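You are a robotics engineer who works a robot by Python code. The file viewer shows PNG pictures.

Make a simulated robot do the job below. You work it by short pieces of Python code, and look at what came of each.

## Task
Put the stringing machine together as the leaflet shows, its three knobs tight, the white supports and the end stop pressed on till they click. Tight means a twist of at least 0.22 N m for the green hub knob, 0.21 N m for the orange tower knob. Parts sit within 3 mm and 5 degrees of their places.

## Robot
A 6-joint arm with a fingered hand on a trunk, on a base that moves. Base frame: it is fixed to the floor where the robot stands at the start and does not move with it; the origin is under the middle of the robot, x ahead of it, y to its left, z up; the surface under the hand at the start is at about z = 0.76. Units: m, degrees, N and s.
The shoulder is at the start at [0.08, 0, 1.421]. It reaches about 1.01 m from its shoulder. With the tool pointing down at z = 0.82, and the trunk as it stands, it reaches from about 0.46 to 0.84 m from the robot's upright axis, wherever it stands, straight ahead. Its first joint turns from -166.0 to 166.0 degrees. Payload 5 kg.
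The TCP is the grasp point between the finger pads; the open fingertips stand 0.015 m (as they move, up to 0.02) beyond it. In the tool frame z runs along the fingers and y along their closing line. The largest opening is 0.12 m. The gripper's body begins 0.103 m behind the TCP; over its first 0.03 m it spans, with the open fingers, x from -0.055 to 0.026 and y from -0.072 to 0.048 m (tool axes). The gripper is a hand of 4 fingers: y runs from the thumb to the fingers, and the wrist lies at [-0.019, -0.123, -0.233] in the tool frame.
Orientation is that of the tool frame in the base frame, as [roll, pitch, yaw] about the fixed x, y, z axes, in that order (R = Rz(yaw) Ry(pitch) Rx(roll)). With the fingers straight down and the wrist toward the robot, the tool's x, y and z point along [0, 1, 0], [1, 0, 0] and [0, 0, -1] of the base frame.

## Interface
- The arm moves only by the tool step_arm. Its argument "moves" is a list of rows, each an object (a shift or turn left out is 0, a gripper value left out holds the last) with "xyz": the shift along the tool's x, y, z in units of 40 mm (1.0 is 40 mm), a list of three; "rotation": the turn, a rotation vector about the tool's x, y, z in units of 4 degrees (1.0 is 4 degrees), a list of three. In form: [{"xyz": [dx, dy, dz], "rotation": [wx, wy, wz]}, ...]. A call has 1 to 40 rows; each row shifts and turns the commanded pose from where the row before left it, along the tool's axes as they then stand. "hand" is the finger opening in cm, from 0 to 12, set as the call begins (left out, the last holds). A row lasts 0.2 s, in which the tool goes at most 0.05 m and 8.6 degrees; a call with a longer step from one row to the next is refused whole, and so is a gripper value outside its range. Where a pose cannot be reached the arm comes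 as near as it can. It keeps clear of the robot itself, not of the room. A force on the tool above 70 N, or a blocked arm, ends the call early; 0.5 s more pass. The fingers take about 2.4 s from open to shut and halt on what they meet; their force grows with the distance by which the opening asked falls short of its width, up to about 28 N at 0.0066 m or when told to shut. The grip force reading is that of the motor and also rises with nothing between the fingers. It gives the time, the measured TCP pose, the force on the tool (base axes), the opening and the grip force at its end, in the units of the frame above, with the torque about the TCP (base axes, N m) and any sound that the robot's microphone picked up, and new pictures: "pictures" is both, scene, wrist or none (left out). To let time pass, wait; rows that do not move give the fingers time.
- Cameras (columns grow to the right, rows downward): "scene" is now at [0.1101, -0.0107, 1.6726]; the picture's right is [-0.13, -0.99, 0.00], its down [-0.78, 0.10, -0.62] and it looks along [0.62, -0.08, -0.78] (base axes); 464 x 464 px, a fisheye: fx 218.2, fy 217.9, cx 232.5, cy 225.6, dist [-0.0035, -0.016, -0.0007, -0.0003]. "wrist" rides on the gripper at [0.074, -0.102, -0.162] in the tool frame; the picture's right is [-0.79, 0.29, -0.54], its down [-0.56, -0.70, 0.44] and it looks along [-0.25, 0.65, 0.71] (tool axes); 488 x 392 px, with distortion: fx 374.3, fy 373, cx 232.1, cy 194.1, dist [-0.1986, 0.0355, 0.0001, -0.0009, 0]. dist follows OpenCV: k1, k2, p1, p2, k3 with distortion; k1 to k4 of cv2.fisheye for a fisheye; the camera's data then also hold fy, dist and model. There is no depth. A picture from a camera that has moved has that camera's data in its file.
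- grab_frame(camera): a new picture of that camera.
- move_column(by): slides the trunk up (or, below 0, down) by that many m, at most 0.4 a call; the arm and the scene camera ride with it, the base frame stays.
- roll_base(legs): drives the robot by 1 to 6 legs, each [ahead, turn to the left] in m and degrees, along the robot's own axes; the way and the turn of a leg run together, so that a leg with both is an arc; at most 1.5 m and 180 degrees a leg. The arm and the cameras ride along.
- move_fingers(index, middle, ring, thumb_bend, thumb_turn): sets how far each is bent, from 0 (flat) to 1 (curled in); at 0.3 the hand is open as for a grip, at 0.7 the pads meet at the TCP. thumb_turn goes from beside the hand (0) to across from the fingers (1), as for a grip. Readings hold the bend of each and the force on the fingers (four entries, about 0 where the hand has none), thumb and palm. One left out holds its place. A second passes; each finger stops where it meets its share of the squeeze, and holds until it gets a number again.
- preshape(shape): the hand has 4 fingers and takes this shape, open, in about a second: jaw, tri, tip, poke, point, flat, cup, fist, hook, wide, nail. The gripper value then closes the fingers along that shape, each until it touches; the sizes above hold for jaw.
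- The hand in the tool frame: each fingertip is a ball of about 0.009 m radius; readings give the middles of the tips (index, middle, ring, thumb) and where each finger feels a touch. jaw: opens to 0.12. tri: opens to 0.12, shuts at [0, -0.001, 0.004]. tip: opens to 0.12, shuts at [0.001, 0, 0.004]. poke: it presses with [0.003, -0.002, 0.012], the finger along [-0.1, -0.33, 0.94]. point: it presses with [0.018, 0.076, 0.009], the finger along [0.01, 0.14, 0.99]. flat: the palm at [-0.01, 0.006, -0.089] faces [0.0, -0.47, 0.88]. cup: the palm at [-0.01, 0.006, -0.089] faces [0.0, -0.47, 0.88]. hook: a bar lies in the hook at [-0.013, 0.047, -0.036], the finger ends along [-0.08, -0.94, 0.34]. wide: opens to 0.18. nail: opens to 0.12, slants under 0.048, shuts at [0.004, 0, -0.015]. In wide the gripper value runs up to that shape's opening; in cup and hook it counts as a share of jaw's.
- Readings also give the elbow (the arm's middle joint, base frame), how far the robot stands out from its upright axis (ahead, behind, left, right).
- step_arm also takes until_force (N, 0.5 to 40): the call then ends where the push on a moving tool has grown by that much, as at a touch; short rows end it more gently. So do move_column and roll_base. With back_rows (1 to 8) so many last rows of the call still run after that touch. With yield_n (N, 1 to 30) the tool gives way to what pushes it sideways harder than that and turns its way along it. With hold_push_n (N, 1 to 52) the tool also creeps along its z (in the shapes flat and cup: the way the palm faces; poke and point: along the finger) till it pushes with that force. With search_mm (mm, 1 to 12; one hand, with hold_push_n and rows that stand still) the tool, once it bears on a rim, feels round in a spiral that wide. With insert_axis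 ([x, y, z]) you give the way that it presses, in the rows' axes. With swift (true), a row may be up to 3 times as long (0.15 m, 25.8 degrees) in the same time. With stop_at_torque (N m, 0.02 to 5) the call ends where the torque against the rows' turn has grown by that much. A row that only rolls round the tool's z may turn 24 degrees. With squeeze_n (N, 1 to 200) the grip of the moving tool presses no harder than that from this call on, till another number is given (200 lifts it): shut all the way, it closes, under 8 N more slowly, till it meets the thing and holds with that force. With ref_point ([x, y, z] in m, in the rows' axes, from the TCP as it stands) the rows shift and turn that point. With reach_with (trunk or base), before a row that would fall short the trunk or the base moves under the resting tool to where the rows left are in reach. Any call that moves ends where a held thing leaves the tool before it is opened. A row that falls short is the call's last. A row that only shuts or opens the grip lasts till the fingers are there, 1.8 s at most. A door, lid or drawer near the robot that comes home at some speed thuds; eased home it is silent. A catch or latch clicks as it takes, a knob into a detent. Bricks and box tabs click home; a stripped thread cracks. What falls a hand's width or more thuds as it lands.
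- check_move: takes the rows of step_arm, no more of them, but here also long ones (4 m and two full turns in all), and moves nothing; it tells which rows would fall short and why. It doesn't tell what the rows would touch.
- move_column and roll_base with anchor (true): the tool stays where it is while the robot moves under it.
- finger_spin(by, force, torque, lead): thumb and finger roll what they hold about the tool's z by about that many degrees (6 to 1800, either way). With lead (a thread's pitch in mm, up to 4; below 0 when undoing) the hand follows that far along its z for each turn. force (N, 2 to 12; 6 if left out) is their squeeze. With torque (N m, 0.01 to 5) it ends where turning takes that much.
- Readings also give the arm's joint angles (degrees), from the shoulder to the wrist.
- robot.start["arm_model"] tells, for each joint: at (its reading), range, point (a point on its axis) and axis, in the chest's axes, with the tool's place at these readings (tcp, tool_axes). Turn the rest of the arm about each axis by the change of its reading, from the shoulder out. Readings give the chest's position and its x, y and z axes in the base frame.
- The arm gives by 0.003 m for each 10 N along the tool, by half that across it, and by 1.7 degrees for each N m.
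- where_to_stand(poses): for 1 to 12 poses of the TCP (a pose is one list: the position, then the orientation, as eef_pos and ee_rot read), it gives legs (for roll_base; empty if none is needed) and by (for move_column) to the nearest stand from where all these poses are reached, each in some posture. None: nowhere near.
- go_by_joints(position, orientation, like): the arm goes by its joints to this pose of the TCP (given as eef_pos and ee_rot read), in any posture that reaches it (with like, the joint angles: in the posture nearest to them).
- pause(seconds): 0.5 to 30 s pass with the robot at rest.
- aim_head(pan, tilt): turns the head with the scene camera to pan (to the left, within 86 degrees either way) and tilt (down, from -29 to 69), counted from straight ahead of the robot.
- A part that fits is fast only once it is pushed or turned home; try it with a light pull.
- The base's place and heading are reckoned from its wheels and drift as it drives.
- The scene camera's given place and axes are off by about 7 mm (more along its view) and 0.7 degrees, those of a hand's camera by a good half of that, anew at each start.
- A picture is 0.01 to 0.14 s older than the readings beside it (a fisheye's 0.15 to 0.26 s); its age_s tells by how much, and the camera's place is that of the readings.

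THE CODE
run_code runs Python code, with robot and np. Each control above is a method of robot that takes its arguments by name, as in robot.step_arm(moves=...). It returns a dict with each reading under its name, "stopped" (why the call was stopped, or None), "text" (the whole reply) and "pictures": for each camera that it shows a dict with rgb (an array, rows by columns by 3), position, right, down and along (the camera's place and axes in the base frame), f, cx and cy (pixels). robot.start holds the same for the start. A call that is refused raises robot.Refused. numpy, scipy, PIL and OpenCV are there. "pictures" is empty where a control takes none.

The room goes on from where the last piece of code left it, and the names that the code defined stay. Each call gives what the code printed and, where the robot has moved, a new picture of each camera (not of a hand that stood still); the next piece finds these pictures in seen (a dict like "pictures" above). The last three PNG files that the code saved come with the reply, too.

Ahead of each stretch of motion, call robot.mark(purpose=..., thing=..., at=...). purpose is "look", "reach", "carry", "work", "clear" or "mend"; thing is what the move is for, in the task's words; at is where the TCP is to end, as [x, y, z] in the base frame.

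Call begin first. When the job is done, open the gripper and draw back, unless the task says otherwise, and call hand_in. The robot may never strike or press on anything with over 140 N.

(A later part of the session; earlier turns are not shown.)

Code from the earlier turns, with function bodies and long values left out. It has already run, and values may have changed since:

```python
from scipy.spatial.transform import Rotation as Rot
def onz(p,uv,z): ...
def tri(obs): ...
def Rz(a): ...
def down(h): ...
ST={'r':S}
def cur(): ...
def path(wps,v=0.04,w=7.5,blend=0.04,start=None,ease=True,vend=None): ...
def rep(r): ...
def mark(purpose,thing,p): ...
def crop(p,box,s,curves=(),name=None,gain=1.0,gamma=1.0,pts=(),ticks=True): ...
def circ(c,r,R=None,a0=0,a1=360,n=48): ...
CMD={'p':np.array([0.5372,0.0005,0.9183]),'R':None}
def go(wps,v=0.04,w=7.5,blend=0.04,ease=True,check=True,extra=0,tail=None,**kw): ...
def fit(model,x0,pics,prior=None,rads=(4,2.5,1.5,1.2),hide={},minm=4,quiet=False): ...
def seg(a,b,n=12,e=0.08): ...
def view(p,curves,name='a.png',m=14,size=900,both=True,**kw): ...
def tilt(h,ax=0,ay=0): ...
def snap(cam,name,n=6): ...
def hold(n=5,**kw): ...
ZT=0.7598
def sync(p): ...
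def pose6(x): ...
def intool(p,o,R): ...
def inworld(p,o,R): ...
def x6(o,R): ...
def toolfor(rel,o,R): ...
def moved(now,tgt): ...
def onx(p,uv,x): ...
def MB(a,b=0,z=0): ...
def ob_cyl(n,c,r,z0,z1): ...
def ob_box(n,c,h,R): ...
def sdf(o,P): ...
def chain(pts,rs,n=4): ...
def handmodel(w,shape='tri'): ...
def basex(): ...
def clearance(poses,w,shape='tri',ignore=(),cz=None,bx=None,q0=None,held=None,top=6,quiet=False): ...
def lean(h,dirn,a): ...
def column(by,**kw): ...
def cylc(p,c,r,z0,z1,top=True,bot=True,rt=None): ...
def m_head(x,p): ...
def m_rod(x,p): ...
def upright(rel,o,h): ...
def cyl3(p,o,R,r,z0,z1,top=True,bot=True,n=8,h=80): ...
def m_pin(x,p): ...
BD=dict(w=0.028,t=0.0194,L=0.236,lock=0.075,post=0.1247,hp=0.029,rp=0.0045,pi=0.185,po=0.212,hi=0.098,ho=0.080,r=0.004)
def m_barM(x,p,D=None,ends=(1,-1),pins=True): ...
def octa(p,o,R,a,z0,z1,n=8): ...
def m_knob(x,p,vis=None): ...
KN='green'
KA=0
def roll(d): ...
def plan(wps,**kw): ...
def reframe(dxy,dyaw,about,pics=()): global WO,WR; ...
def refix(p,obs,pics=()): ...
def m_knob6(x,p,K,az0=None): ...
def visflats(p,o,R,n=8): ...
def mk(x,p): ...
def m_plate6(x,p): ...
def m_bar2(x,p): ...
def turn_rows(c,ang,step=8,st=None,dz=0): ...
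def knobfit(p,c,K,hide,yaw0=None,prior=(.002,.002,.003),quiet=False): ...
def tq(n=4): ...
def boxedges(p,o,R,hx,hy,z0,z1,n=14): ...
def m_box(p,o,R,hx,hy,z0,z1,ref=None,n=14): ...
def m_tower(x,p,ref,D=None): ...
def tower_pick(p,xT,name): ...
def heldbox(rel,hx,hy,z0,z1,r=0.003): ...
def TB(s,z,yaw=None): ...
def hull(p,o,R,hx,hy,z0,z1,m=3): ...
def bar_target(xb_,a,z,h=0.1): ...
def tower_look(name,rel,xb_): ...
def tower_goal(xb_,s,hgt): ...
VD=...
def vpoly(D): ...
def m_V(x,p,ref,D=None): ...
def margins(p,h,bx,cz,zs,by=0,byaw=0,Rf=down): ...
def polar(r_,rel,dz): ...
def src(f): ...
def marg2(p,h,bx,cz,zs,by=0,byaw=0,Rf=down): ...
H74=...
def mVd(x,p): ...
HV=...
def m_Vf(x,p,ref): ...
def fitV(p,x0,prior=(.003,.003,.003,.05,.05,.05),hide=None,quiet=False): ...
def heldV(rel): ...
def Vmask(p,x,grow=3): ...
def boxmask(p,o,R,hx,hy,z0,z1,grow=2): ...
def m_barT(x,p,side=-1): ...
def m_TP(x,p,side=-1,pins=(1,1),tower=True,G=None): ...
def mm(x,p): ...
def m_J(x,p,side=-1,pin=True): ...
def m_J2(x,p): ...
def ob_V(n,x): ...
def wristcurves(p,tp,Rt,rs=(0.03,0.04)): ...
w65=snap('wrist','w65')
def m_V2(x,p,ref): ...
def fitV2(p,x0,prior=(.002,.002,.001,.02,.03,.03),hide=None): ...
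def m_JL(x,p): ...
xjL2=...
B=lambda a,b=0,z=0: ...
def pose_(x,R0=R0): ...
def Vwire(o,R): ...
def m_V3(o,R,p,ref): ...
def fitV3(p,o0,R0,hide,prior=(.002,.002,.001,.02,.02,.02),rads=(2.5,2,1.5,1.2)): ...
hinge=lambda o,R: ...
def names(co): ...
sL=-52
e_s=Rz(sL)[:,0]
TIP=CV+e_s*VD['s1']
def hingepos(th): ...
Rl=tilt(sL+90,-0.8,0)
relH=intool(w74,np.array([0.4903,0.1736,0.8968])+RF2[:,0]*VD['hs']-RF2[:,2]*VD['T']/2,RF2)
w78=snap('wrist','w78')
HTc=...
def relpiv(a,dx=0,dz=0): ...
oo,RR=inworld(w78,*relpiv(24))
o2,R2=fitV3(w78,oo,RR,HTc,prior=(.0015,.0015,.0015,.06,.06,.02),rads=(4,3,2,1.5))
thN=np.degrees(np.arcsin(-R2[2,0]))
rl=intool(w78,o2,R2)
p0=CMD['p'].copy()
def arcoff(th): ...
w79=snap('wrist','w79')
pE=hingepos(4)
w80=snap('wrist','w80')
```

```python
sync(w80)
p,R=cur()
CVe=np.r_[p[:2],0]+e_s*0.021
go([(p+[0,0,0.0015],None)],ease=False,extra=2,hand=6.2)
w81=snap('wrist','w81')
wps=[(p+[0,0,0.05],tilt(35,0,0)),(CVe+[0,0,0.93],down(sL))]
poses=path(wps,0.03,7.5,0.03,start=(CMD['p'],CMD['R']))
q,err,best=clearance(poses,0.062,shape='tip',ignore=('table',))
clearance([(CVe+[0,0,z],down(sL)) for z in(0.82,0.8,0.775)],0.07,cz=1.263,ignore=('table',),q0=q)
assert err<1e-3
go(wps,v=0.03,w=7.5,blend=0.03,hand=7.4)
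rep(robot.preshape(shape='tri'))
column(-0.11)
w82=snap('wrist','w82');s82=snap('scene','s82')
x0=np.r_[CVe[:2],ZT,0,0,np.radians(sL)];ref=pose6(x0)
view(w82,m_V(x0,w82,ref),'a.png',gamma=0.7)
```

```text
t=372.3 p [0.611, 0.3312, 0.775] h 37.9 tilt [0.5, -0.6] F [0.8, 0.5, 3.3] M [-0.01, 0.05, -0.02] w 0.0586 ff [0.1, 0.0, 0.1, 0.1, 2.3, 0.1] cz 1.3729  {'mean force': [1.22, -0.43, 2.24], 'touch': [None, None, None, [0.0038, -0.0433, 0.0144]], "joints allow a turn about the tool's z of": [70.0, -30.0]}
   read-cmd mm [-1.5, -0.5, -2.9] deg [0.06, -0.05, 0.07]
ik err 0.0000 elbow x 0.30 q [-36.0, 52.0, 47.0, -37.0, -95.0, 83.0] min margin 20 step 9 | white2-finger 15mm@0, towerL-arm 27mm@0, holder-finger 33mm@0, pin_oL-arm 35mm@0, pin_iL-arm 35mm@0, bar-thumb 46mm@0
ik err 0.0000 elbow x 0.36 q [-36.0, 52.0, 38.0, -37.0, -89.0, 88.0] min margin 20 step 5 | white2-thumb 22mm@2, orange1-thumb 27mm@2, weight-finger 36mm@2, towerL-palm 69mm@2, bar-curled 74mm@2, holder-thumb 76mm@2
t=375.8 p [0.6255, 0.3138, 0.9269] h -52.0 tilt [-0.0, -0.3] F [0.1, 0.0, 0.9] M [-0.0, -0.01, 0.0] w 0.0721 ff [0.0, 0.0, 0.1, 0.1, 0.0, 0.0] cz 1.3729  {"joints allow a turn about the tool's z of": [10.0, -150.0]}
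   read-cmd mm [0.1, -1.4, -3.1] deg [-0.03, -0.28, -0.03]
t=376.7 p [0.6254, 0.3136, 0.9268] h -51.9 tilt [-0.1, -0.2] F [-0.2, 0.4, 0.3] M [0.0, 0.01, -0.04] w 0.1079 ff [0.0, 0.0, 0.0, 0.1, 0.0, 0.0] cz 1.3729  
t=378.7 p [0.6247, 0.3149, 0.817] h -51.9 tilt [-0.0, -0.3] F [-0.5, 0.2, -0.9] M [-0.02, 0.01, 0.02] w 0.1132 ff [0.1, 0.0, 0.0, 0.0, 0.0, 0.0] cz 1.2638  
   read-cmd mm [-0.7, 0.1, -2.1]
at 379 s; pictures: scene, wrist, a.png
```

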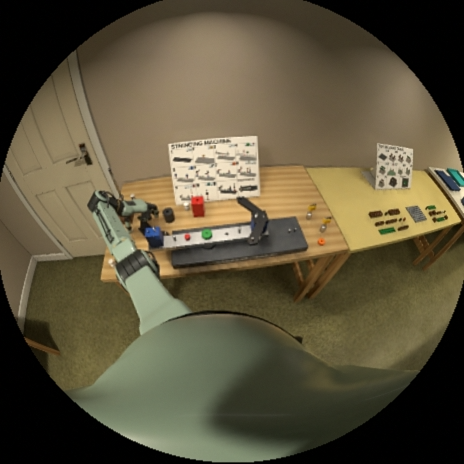

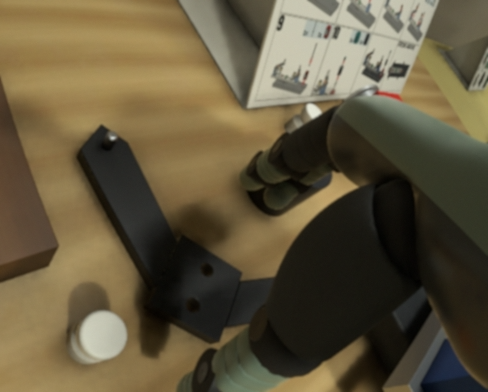

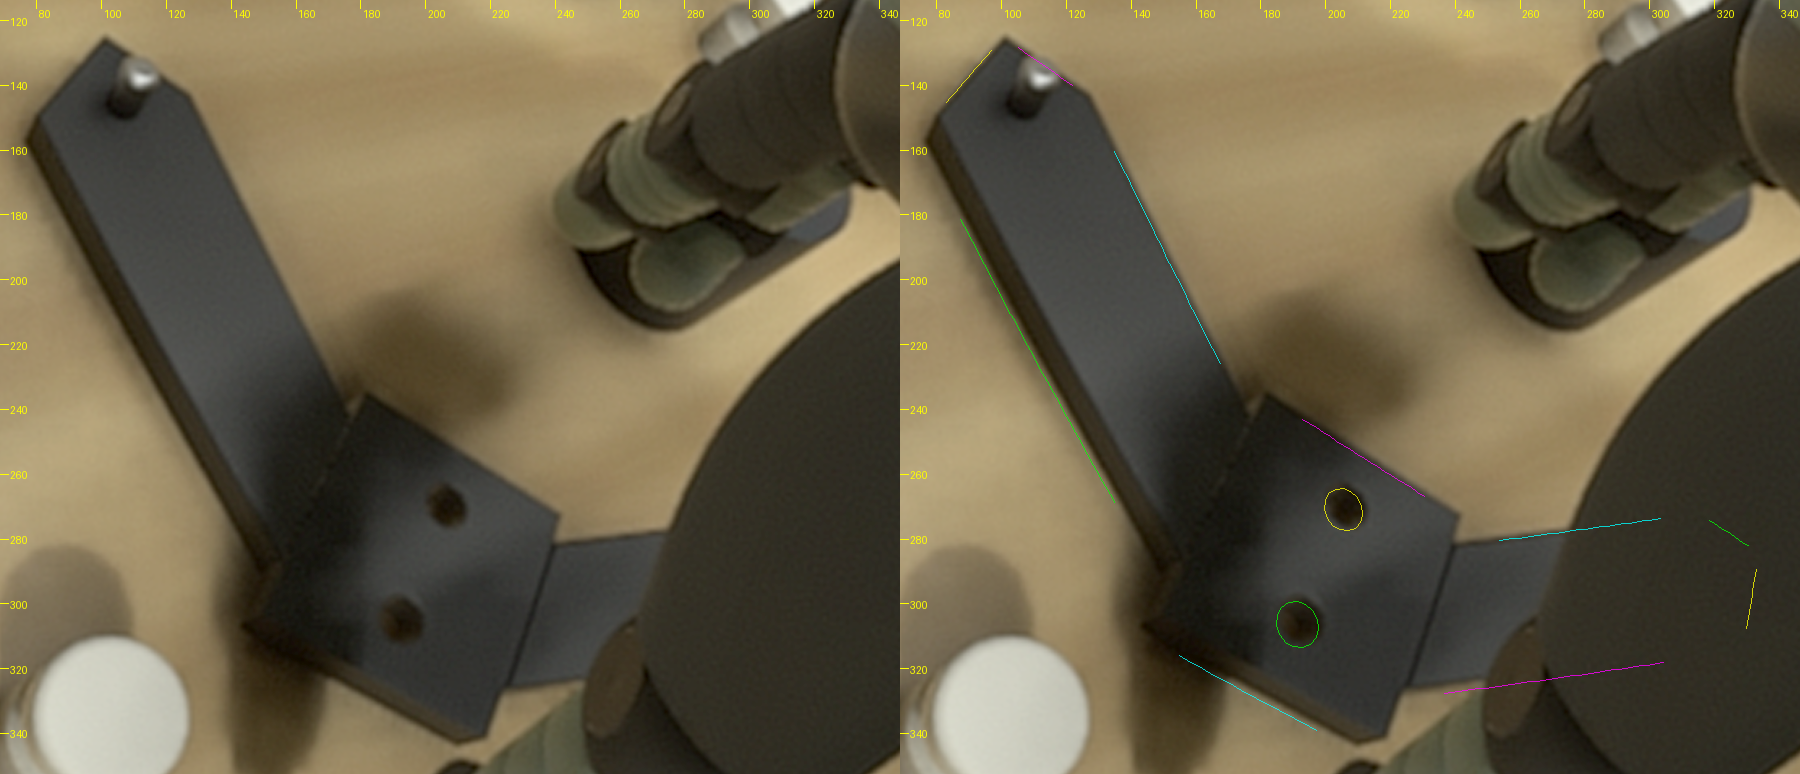

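```python
H12=[(170,392),(200,350),(245,325),(262,300),(280,250),(300,222),(250,218),(236,180),(250,150),(300,110),(360,85),(488,145),(488,392)]
xa=fit(lambda x,p:m_V(np.r_[x[0],x[1],ZT,0,0,x[2]],p,ref),x0[[0,1,5]],[w82],prior=[.005,.005,.05],hide={'w82':[H12]},rads=(4,2.5,1.5,1.2),minm=2)
xV1=np.r_[xa[0],xa[1],ZT,0,0,xa[2]];PV1=np.r_[xV1[:2],0];hV1=np.degrees(xV1[5]);print(hV1)
sync(w82)
mark('mend','black V-arm (left)',PV1+[0,0,0.775])
Rg=tilt(hV1,-0.4,-0.3)
go([(PV1+[0,0,0.812],Rg),(PV1+[0,0,0.797],Rg)],v=0.004,hand=6.8,blend=0.003)
r=go([(PV1+[0,0,0.771],Rg)],v=0.003,ease=False,until_force=3.5)
print(ST['r']['fingertips'])
w83=snap('wrist','w83')
xg=fitV(w83,xV1,prior=(.003,.003,.0003,.002,.002,.05),hide=[H74]);rl=intool(w83,*pose6(xg));print(rl[0].round(4),np.degrees(Rot.from_matrix(rl[1]).as_euler('xyz')).round(1))
view(w83,m_V(xg,w83,ref),'a.png',gamma=0.7)
```

```text
fit [0.6261, 0.3143, -0.9055] sd(e-3) [0.06, 0.05, 0.78] n 166 med px 0.12
-51.87913786579056
t=381.4 p [0.6273, 0.3128, 0.7959] h -51.8 tilt [-0.6, 0.4] F [0.1, 0.4, 0.1] M [0.0, -0.02, 0.0] w 0.0676 ff [0.0, 0.1, 0.0, 0.0, 0.0, 0.0] cz 1.2638  {"joints allow a turn about the tool's z of": [10.0, -140.0]}
   read-cmd mm [1.1, -1.5, -1.1] deg [-0.09, 0.44, 0.04]
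t=383.9 p [0.6258, 0.3132, 0.7754] h -51.8 tilt [-0.5, 0.5] F [0.3, 0.0, 1.1] M [0.0, -0.01, -0.01] w 0.0677 ff [0.0, 0.0, 0.1, 0.0, 0.6, 0.1] cz 1.2638 STOP:stopped in row 9: the force on the tool changed by as much as was asked; the commanded pose now lies on the row's line, as far along as the tool got {'touch': [None, None, None, [0.0048, -0.0503, 0.0158]], "joints allow a turn about the tool's z of": [0.0, -140.0], 'stopped in row 9': "the force on the tool changed by as much as was asked; the commanded pose now lies on the row's line, as far along as the tool got"}
[[0.0106, 0.0432, 0.0053], [-0.011, 0.0433, 0.0048], [-0.033, -0.0076, -0.0645], [0.0001, -0.044, 0.0032]]
fit [0.6266, 0.3138, 0.7601, -0.0025, 0.0011, -0.9027] sd(e-3) [0.12, 0.15, 0.19, 1.83, 1.73, 1.77] n 130 med px 0.12
[0.0009 0.0001 0.015 ] [-179.5    0.    89.8]
at 384 s; pictures: scene, wrist, a.png
```

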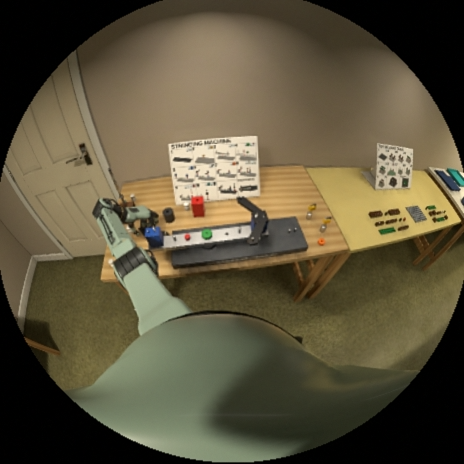

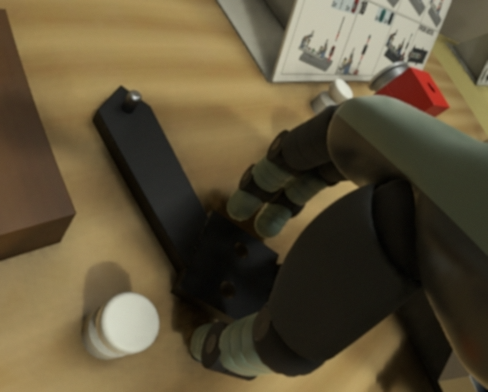

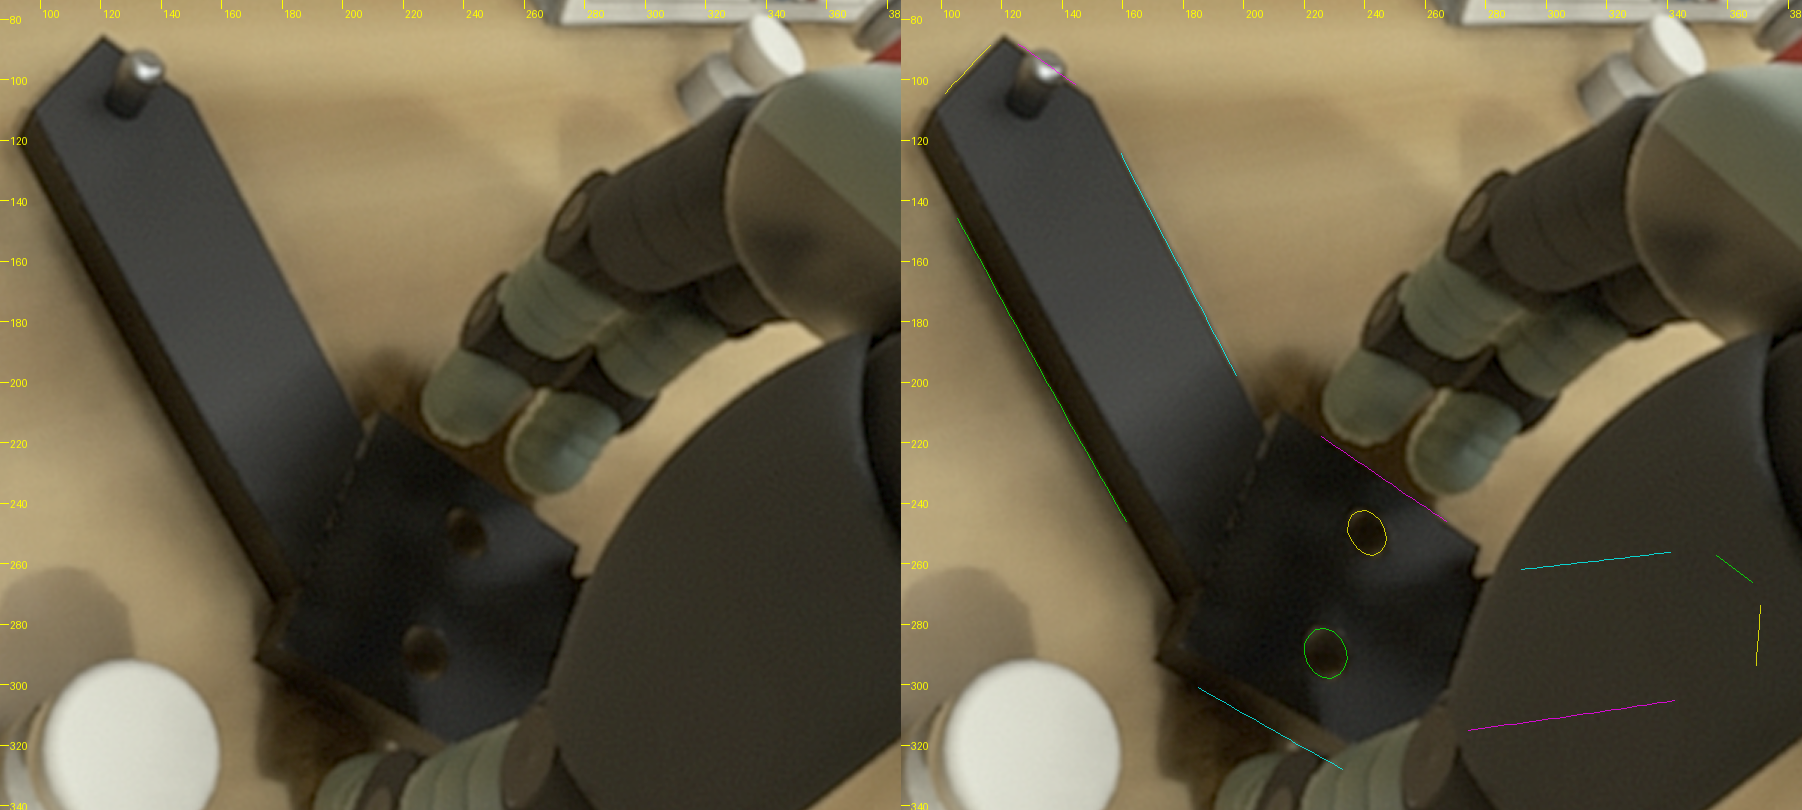

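```python
sync(w83)
p,R=cur()
r=go([(np.r_[xg[:2],p[2]-0.0034],tilt(np.degrees(xg[5]),0.4,0.0))],v=0.002,ease=False,extra=1)
print(ST['r']['fingertips'])
r=hold(6,hand=0,squeeze_n=18)
print(ST['r']['fingertips'])
w84=snap('wrist','w84')
xg=fitV(w84,xg,prior=(.003,.003,.0003,.002,.002,.05));relV0=intool(w84,*pose6(xg));print(relV0[0].round(4),np.degrees(Rot.from_matrix(relV0[1]).as_euler('xyz')).round(1))
view(w84,m_V(xg,w84,ref),'a.png',gamma=0.6)
```

```text
t=384.9 p [0.6267, 0.3137, 0.775] h -51.5 tilt [0.2, -0.3] F [-1.5, -0.8, 4.5] M [-0.21, -0.05, -0.06] w 0.068 ff [0.0, 4.9, 0.0, 0.0, 0.5, 0.0] cz 1.2638  {'touch': [None, [-0.0155, 0.0426, 0.0156], None, [0.0041, -0.0496, 0.0149]], "joints allow a turn about the tool's z of": [0.0, -140.0]}
   read-cmd mm [0.1, -0.2, 3.0] deg [-0.07, -0.56, 0.19]
[[0.0106, 0.0432, 0.0053], [-0.0124, 0.0427, 0.0044], [-0.033, -0.0076, -0.0645], [0.0009, -0.0449, 0.0029]]
t=386.6 p [0.6275, 0.3155, 0.7739] h -51.3 tilt [0.3, -0.4] F [0.5, -0.8, 4.3] M [-0.05, -0.05, 0.02] w 0.0496 ff [8.5, 9.7, 0.0, 0.1, 17.0, 0.0] cz 1.2638  {'mean force': [-0.56, -0.51, 4.86], 'touch': [[0.0121, 0.0296, 0.0071], [-0.012, 0.0283, 0.0063], None, [0.0003, -0.029, 0.0046]], "joints allow a turn about the tool's z of": [0.0, -140.0]}
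[[0.0108, 0.0338, 0.0041], [-0.0117, 0.0332, 0.0041], [-0.0333, -0.0073, -0.0699], [0.0002, -0.0336, 0.0027]]
fit [0.6265, 0.3147, 0.7601, -0.0035, 0.0019, -0.9076] sd(e-3) [0.13, 0.16, 0.19, 1.93, 1.72, 1.68] n 111 med px 0.07
[-0.0009 -0.0003  0.0143] [179.2   0.2  90.6]
at 387 s; pictures: scene, wrist, a.png
```

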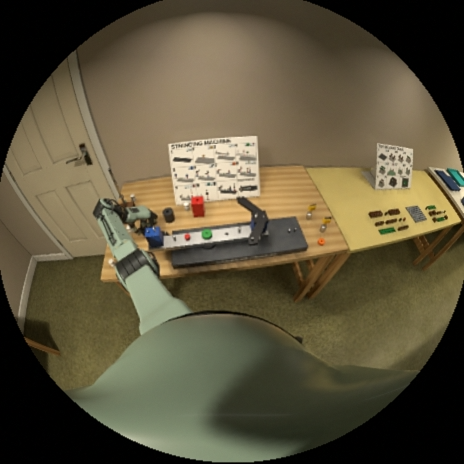

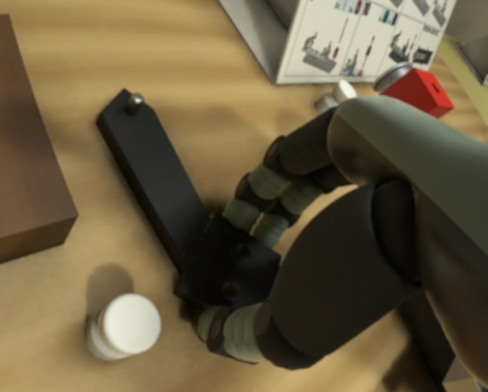

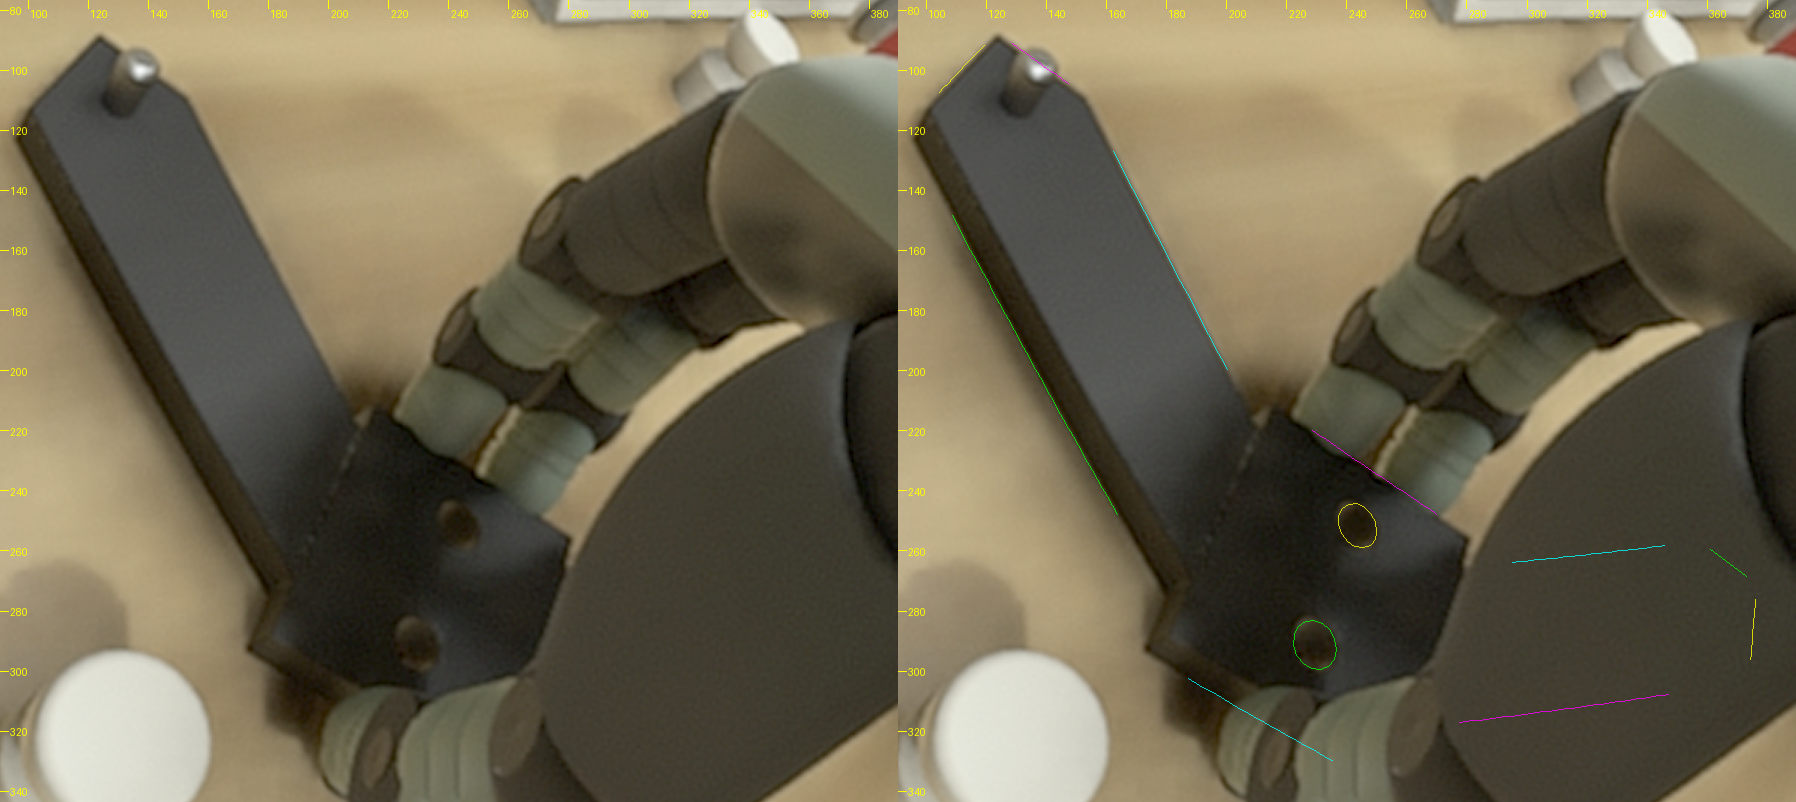

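```python
sync(w84)
mark('carry','black V-arm (left)',np.array([0.489,0.2233,0.928]))
r=column(0.03)
w85=snap('wrist','w85')
x0=x6(*inworld(w85,*relV0));xg=fitV(w85,x0,prior=(.001,.001,.001,.01,.01,.02));relV=intool(w85,*pose6(xg));print(relV[0].round(4),np.degrees(Rot.from_matrix(relV[1]).as_euler('xyz')).round(1))
assert not r.get('stopped') and np.linalg.norm(relV[0]-relV0[0])<0.0013
p0=CMD['p']+[0,0,0.26]
pt,Rt=toolfor(relV0,np.array([0.489,0.2233,0.951]),Rz(-87.4))
wps=[(pt+[0.012,0.01,0.022],Rot.from_euler('z',4,degrees=True).as_matrix()@Rt),(pt,Rt)]
poses=path(wps,0.025,6.0,0.02,start=(p0,CMD['R']))
q,err,best=clearance(poses,0.05,cz=1.554,held=heldV(relV0));print(len(poses))
assert err<1e-3
r=column(0.26);assert not r.get('stopped')
go(wps,v=0.025,w=6.0,blend=0.02)
w86=snap('wrist','w86');s86=snap('scene','s86')
x0=x6(*inworld(w86,*relV0))
view(w86,m_V(x0,w86,pose6(x0))+m_barM(xjL2[:6],w86,ends=(1,)),'a.png',gamma=0.7)
```

```text
t=387.6 p [0.6271, 0.3148, 0.8012] h -51.4 tilt [0.3, 0.1] F [-0.3, 0.2, -2.5] M [0.03, 0.06, 0.02] w 0.0478 ff [7.9, 8.6, 0.0, 0.0, 16.4, 0.0] cz 1.2939  {'touch': [[0.0111, 0.0276, 0.0036], [-0.0102, 0.0266, 0.0057], None, [0.0001, -0.0269, 0.0032]]}
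   read-cmd mm [-0.2, -0.1, -3.3]
fit [0.6261, 0.3149, 0.7872, 0.0006, 0.0025, -0.9115] sd(e-3) [0.11, 0.35, 0.45, 6.19, 4.72, 3.49] n 117 med px 0.08
[-0.0005 -0.0007  0.0144] [1.796e+02 1.000e-01 9.080e+01]
ik err 0.0000 elbow x 0.28 q [-35.0, 33.0, 58.0, -33.0, -109.0, 117.0] min margin 6 step 4 | pin_iL-HELD 11mm@9, pin_oL-HELD 29mm@9, towerL-HELD 40mm@9, postL-finger 89mm@9, rod-HELD 90mm@0, bar-HELD 110mm@9
10
t=391.1 p [0.6276, 0.3158, 1.0603] h -51.4 tilt [0.4, 0.0] F [0.7, -0.2, -1.9] M [0.04, 0.05, -0.03] w 0.0478 ff [7.9, 8.6, 0.0, 0.0, 16.3, 0.0] cz 1.553  {'touch': [[0.0114, 0.0268, 0.0037], [-0.0108, 0.0262, 0.0045], None, [-0.0006, -0.0269, 0.0032]]}
   read-cmd mm [0.4, 0.9, -3.2]
t=393.6 p [0.4886, 0.223, 0.9652] h -86.8 tilt [0.0, -0.6] F [-0.4, 1.0, -2.7] M [0.05, -0.01, -0.02] w 0.0478 ff [8.0, 8.6, 0.0, 0.0, 16.5, 0.0] cz 1.553  {'touch': [[0.0111, 0.0264, 0.004], [-0.0114, 0.0271, 0.0055], None, [-0.0005, -0.0272, 0.0028]], "joints allow a turn about the tool's z of": [40.0, -240.0]}
   read-cmd mm [-1.2, -0.0, -0.2] deg [-0.19, 0.18, -0.03]
at 394 s; pictures: scene, wrist, a.png
```

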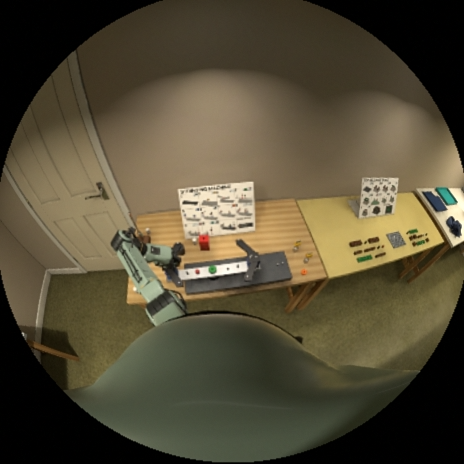

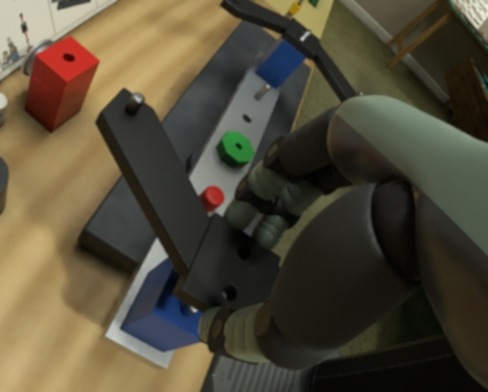

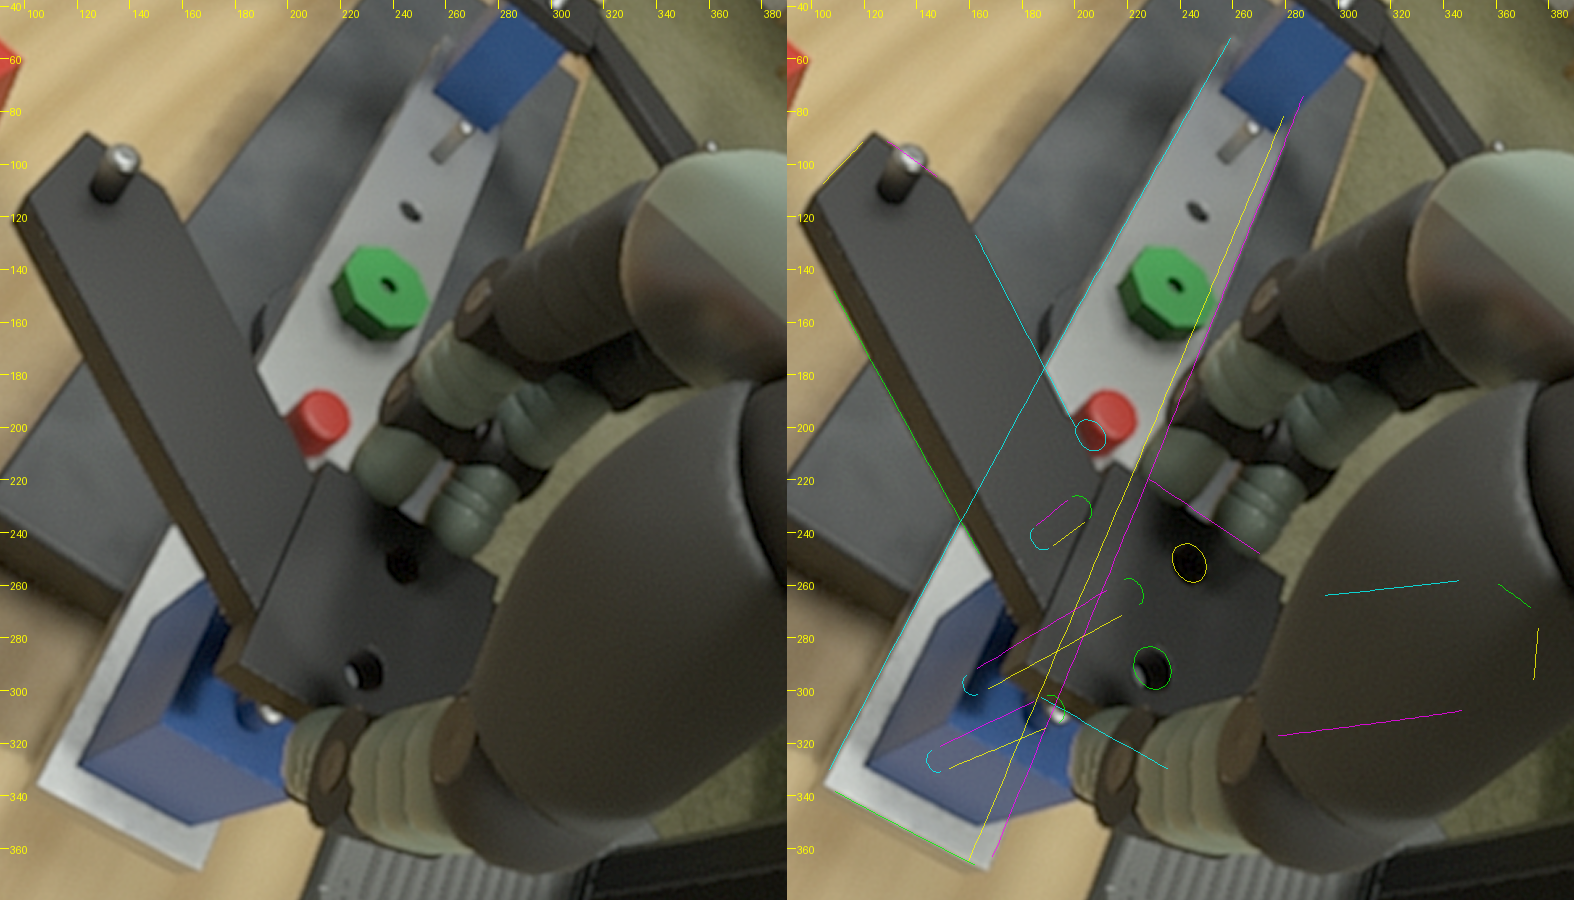

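```python
xV=fitV(w86,x0,prior=(.001,.001,.0005,.01,.01,.02));relV=intool(w86,*pose6(xV));print(relV[0].round(4),np.degrees(xV[3:]).round(2))
o,R=pose6(xjL2[:6]);hide={'w86':[HV]+Vmask(w86,xV,2)+[boxmask(w86,o+R@[0,-0.1984,BD['t']],R,0.0197,0.0269,0,0.069)]}
xjL3=fit(m_JL,xjL2,[w86],prior=[.002,.002,.0012,.003,.004,.01,.0004,.0004,.01,.0003],hide=hide,rads=(3,2,1.5,1.2),minm=1.5)
o,R=pose6(xjL3[:6]);B=lambda a,b=0,z=0:o+R@[b,a,z]
pi_,po_=B(BD['pi'],0,BD['t']+BD['hi']),B(BD['po'],0,BD['t']+0.081)
print('pins',pi_.round(4),po_.round(4),np.degrees(xjL3[3:6]).round(2))
ov,Rv=pose6(xV);print('holes',(ov+Rv@[0.0136,0,0]).round(4),(ov+Rv@[-0.0136,0,0]).round(4))
crop(w86,(95,210,275,385),5.5,m_JL(xjL3,w86)+m_V(xV,w86,pose6(xV)),name='a.png',gamma=0.55)
```

```text
fit [0.4875, 0.2233, 0.951, -0.004, -0.0087, -1.5247] sd(e-3) [0.13, 0.24, 0.34, 5.51, 4.04, 2.74] n 117 med px 0.11
[-0.0009 -0.0008  0.0144] [ -0.23  -0.5  -87.36]
fit [0.4986, 0.0248, 0.8229, -0.0032, -0.0016, 0.0488, 0.0005, -0.0005, -0.0002, 0.0818] sd(e-3) [0.05, 0.12, 0.17, 0.77, 1.18, 0.3, 0.07, 0.07, 2.19, 0.24] n 256 med px 0.10
pins [0.4894 0.2097 0.9392] [0.4881 0.2368 0.9226] [-0.18 -0.09  2.8 ]
holes [0.4881 0.2098 0.9511] [0.4869 0.2369 0.9509]
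at 394 s; pictures: a.png
```

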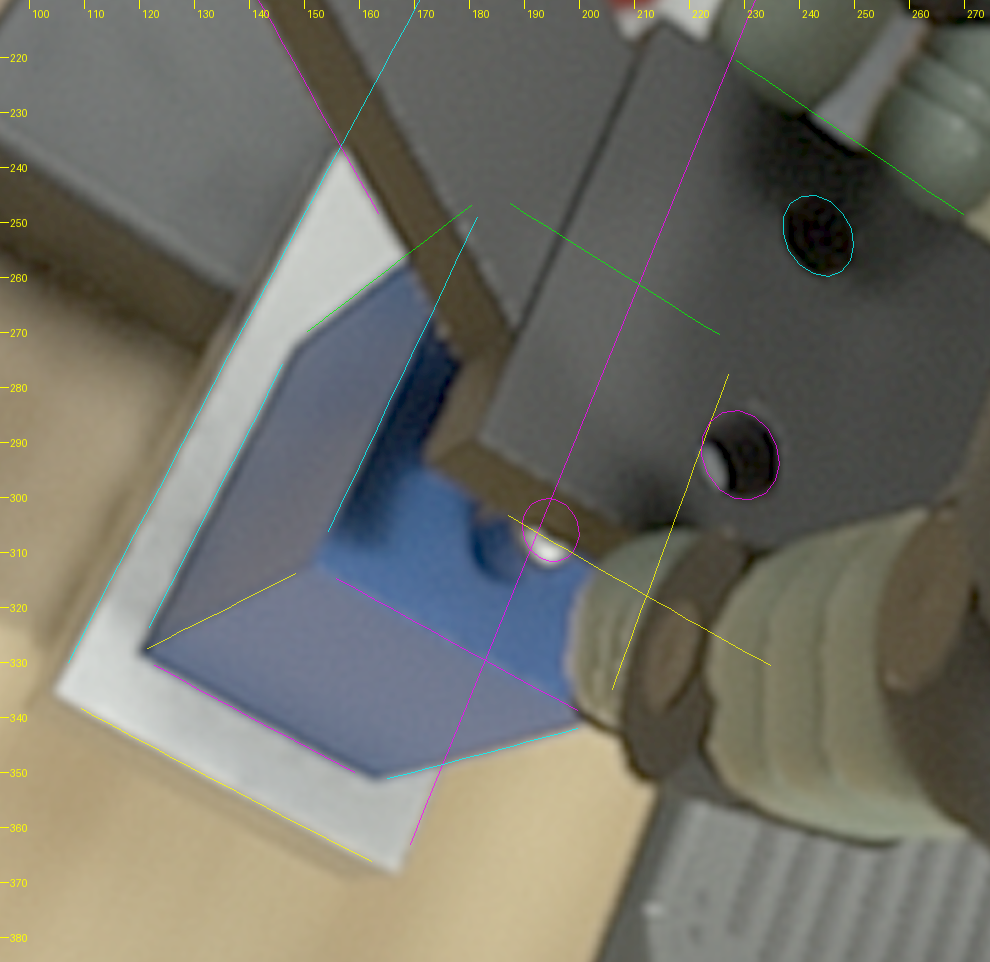

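```python
sync(w86)
pa,Ra=moved(pose6(xV),(np.array([0.4888,0.2237,0.946]),Rot.from_euler('xyz',[-0.1,-0.1,-87.3],degrees=True).as_matrix()))
r=go([(pa,Ra),(pa+[0,0,-0.0375],Ra)],v=0.0035,blend=0.001,ease=False,until_force=6)
w87=snap('wrist','w87')
xV=fitV(w87,x6(*inworld(w87,*relV)),prior=(.002,.002,.001,.02,.02,.02));print(np.degrees(xV[3:]).round(1))
crop(w87,(80,70,300,385),3,m_V(xV,w87,pose6(xV)),name='a.png',gamma=0.6)
```

```text
t=396.9 p [0.4889, 0.2219, 0.9286] h -86.8 tilt [0.2, -0.2] F [-0.2, -0.4, -0.4] M [0.0, -0.01, 0.0] w 0.0474 ff [7.6, 10.0, 0.0, 0.0, 17.4, 0.0] cz 1.5528 STOP:stopped in row 13: the force on the tool changed by as much as was asked; the commanded pose now lies on the row's line, as far along as the tool got {'touch': [[0.0121, 0.0272, 0.0051], [-0.0124, 0.0261, 0.0043], None, [0.0003, -0.0259, 0.0026]], "joints allow a turn about the tool's z of": [20.0, -220.0], 'stopped in row 13': "the force on the tool changed by as much as was asked; the commanded pose now lies on the row's line, as far along as the tool got"}
fit [0.4876, 0.2238, 0.9147, -0.0036, 0.026, -1.5299] sd(e-3) [0.19, 0.35, 0.49, 7.25, 4.73, 3.73] n 118 med px 0.11
[ -0.2   1.5 -87.7]
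at 397 s; pictures: scene, wrist, a.png
```

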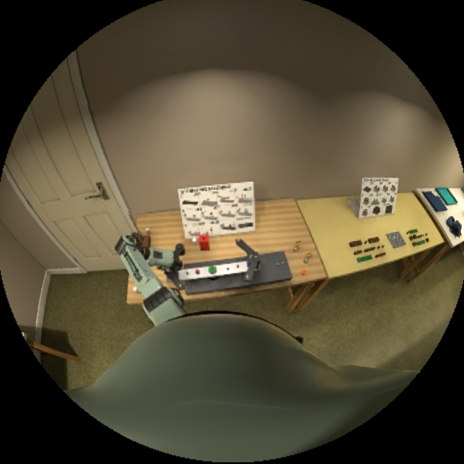

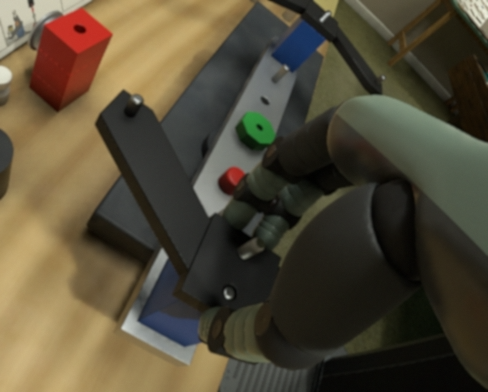

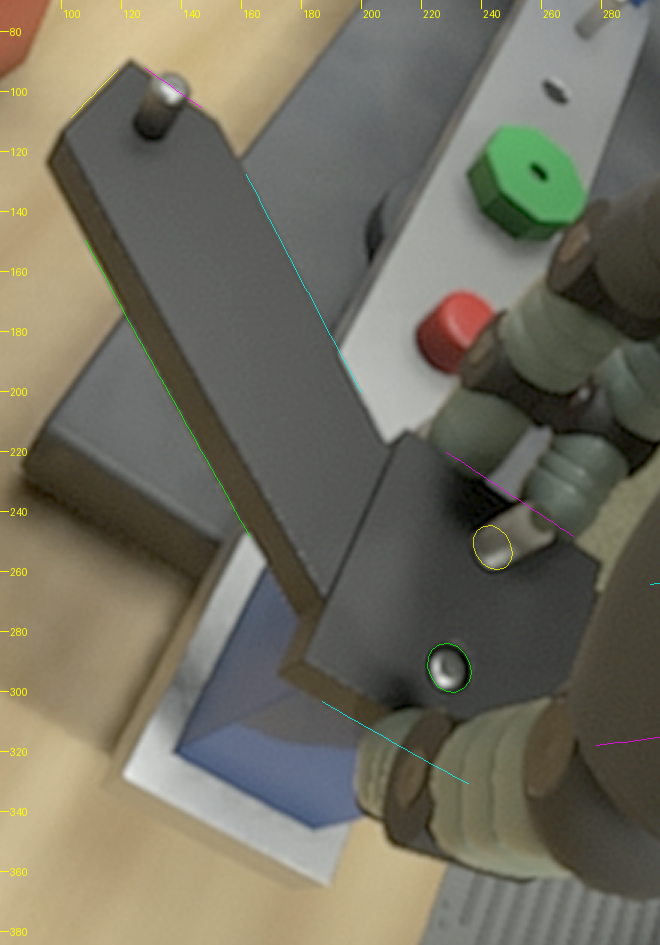

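```python
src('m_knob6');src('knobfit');print(KN,KA)
crop(w80,(50,165,150,265),8,name='a.png',gamma=0.9)
crop(w79,(20,190,120,290),8,name='b.png',gamma=0.9)
for p_,u in((w80,(100.5,210)),(w79,(65.5,232.5)),(w78,(9,216)),(w65,(42,230))):print(onz(p_,u,0.778).round(4))
print(tri([(w80,(100.5,210)),(w79,(65.5,232.5)),(w78,(9,216))]))
```

```text
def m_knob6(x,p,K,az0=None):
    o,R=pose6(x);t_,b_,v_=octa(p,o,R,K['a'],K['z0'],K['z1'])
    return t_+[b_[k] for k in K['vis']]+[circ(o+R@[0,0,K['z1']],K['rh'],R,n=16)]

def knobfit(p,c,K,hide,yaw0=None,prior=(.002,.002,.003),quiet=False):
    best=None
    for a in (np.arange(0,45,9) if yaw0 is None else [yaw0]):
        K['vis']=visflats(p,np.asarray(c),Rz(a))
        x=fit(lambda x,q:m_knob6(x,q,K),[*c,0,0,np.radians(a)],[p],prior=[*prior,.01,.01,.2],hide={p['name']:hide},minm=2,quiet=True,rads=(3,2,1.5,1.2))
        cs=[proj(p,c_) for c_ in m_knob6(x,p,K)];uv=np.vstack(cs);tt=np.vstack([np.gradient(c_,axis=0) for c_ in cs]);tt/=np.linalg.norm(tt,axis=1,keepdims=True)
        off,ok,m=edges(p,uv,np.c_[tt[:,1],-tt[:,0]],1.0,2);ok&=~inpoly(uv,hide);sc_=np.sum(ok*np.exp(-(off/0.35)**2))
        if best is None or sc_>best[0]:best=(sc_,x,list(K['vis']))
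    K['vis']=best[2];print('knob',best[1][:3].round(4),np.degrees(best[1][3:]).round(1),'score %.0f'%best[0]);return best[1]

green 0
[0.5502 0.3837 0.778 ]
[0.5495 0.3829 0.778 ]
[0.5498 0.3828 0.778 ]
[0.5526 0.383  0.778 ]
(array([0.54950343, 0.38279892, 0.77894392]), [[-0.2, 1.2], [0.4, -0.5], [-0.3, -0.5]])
at 397 s; pictures: a.png, b.png
```

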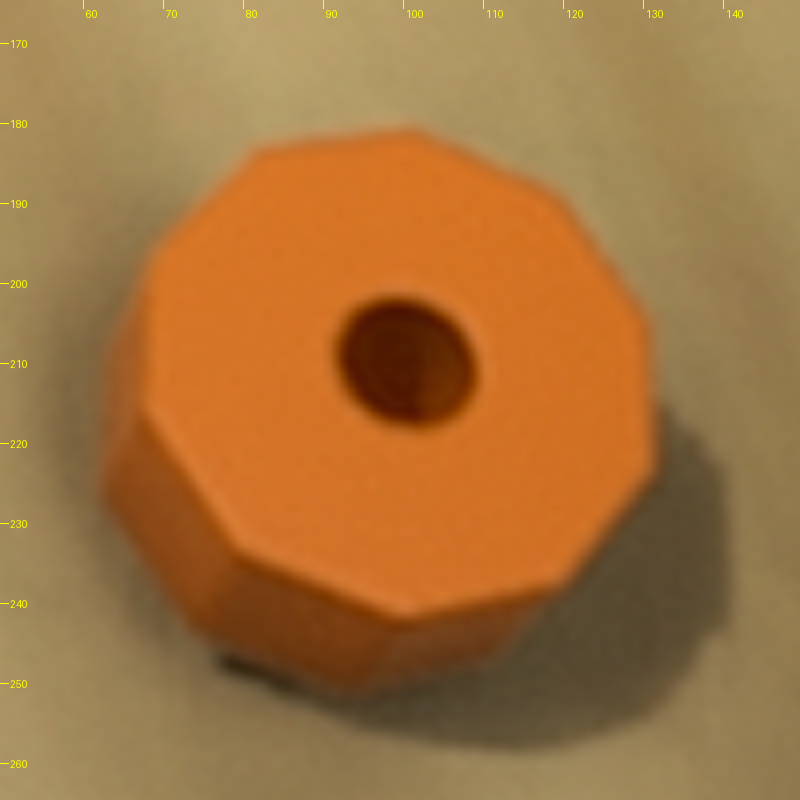

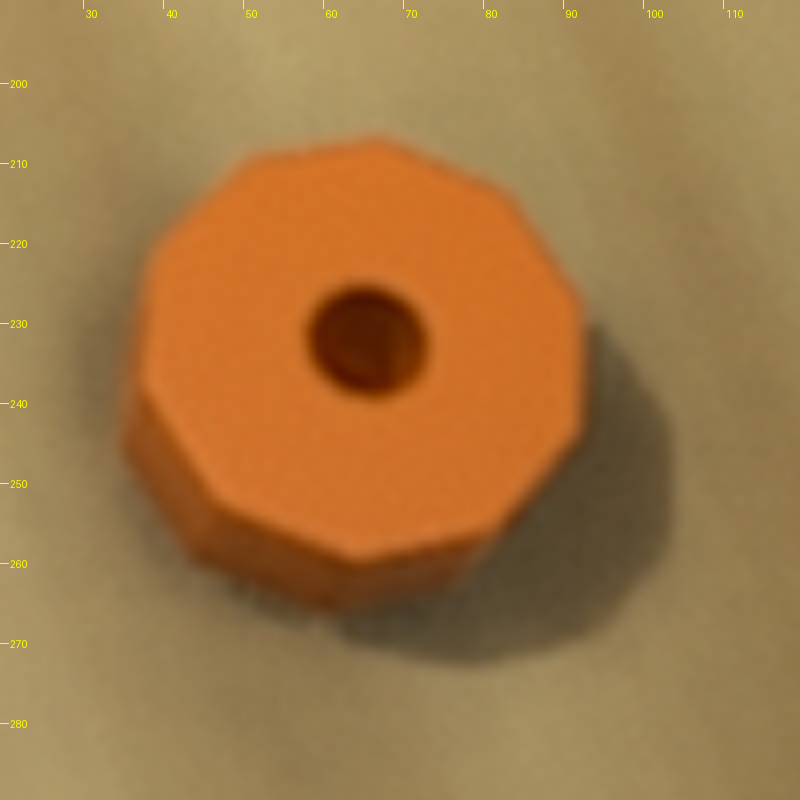

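```python
def m_ngon(p,o,R,K,ref,n=10):
    a=K['a'];rc=a/np.cos(np.pi/n);ang=(np.arange(n+1)-0.5)*2*np.pi/n;Vv=np.c_[rc*np.cos(ang),rc*np.sin(ang)]
    cl=ref[1].T@(p['position']-ref[0]);out=[]
    for k in range(n):
        out.append(seg(o+R@[*Vv[k],K['H']],o+R@[*Vv[k+1],K['H']],6,0.18))
        nr=np.array([np.cos(k*2*np.pi/n),np.sin(k*2*np.pi/n)])
        if (cl[:2]@nr-a)/np.linalg.norm(cl)>0.2: out.append(seg(o+R@[*Vv[k],0],o+R@[*Vv[k+1],0],6,0.18))
    out.append(circ(o+R@[0,0,K['H']],K['rh'],R,n=20));return out
vs=np.array([onz(w80,u,0.778) for u in((101.5,180.5),(119.5,189),(131,205.5),(131.5,223),(120.5,237.5),(100.5,242),(79,233.5),(67.5,215.5),(68,197),(81.5,183.5))]);c0=vs.mean(0)
an=np.degrees(np.arctan2(*(vs-c0).T[[1,0]]));print(c0.round(4),(np.linalg.norm(vs-c0,axis=1)*1e3).round(1),((an+18)%36).round(1))
y0=np.median((an+18)%36)
refk=(np.r_[c0[:2],ZT],Rz(y0))
xk=fit(lambda x,p:m_ngon(p,np.r_[x[:2]+(x[6:8] if p is w79 else 0),ZT],Rz(np.degrees(x[2])),dict(a=x[3],H=x[4],rh=x[5]),refk),[*c0[:2],np.radians(y0),0.0155,0.018,0.004,0,0],[w80,w79],prior=[.003,.003,.1,.002,.003,.001,.001,.001],rads=(3,2,1.5,1.2),minm=2)
KO=dict(a=xk[3],H=xk[4],rh=xk[5]);print(KO,np.degrees(xk[2]))
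crop(w80,(50,165,150,265),8,m_ngon(w80,np.r_[xk[:2],ZT],Rz(np.degrees(xk[2])),KO,refk),name='a.png')
O1=np.r_[xk[:2],0];yO1=np.degrees(xk[2])
PL=np.array([0.4894,0.2097,0]);PR=np.array([0.5071,-0.1604,0]);O2=np.array([0.462,-0.452,0])
for cz in(1.33,1.36,1.39,1.42):
    print(cz,'O1',[marg2(O1,h,-0.1014,cz,(0.777,0.84))[0] for h in(0,18,36,54)],'O2',[marg2(O2,h,-0.1014,cz,(0.777,0.84))[0] for h in(-54,-36,-18)])
    print('    PL',[marg2(PL,h,-0.1014,cz,(0.94,0.99))[0] for h in(-40,-20,0,20,40,60)],'PR',[marg2(PR,h,-0.1014,cz,(0.94,0.99))[0] for h in(-70,-50,-20,10,30)])
    print('    near tips',[marg2(MB(a,-0.1,0),np.sign(a)*20,-0.1014,cz,(0.955,1.0))[0] for a in(0.145,-0.145)])
```

```text
[0.5502 0.3836 0.778 ] [16.3 16.1 16.1 16.1 16.1 16.  16.2 16.  16.2 16. ] [12.4 13.1 12.1 13.9 14.1 13.6 12.  12.5 14.7 13.9]
fit [0.5505, 0.384, 0.2265, 0.0153, 0.0175, 0.0042, -0.0007, -0.0008] sd(e-3) [0.07, 0.06, 8.13, 0.03, 0.17, 0.03, 0.05, 0.04] n 184 med px 0.09
{'a': np.float64(0.01534682615683259), 'H': np.float64(0.01750888726226916), 'rh': np.float64(0.004221664307480013)} 12.978050278479756
1.33 O1 ['m36(j4)', 'm41(j4)', 'm42(j4)', 'm41(j4)'] O2 ['m39(j4)', 'm39(j4)', 'm37(j4)']
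    PL ['  --   ', 'm 2(j4)', 'm 6(j4)', 'm 8(j4)', 'm 8(j4)', 'm 4(j4)'] PR ['  --   ', 'm 4(j4)', 'm 8(j4)', 'm 6(j4)', 'm 2(j4)']
    near tips ['  --   ', '  --   ']
1.36 O1 ['m40(j4)', 'm45(j4)', 'm47(j4)', 'm45(j4)'] O2 ['m43(j4)', 'm44(j4)', 'm41(j4)']
    PL ['  --   ', 'm 6(j4)', 'm11(j4)', 'm13(j4)', 'm12(j4)', 'm 8(j4)'] PR ['m 2(j4)', 'm 8(j4)', 'm13(j4)', 'm11(j4)', 'm 6(j4)']
    near tips ['m 4(j4)', 'm 4(j4)']
1.39 O1 ['m44(j4)', 'm50(j4)', 'm51(j4)', 'm49(j4)'] O2 ['m48(j4)', 'm49(j4)', 'm45(j4)']
    PL ['m 2(j4)', 'm10(j4)', 'm15(j4)', 'm18(j4)', 'm16(j4)', 'm12(j4)'] PR ['m 6(j4)', 'm13(j4)', 'm18(j4)', 'm15(j4)', 'm 9(j4)']
    near tips ['m10(j4)', 'm10(j4)']
1.42 O1 ['m49(j2)', 'm53(j2)', 'm53(j2)', 'm47(j2)'] O2 ['m53(j4)', 'm53(j4)', 'm50(j4)']
    PL ['m 6(j4)', 'm14(j4)', 'm20(j4)', 'm22(j4)', 'm21(j4)', 'm16(j4)'] PR ['m10(j4)', 'm17(j4)', 'm22(j4)', 'm19(j4)', 'm13(j4)']
    near tips ['m14(j2)', 'm14(j2)']
at 397 s; pictures: a.png
```

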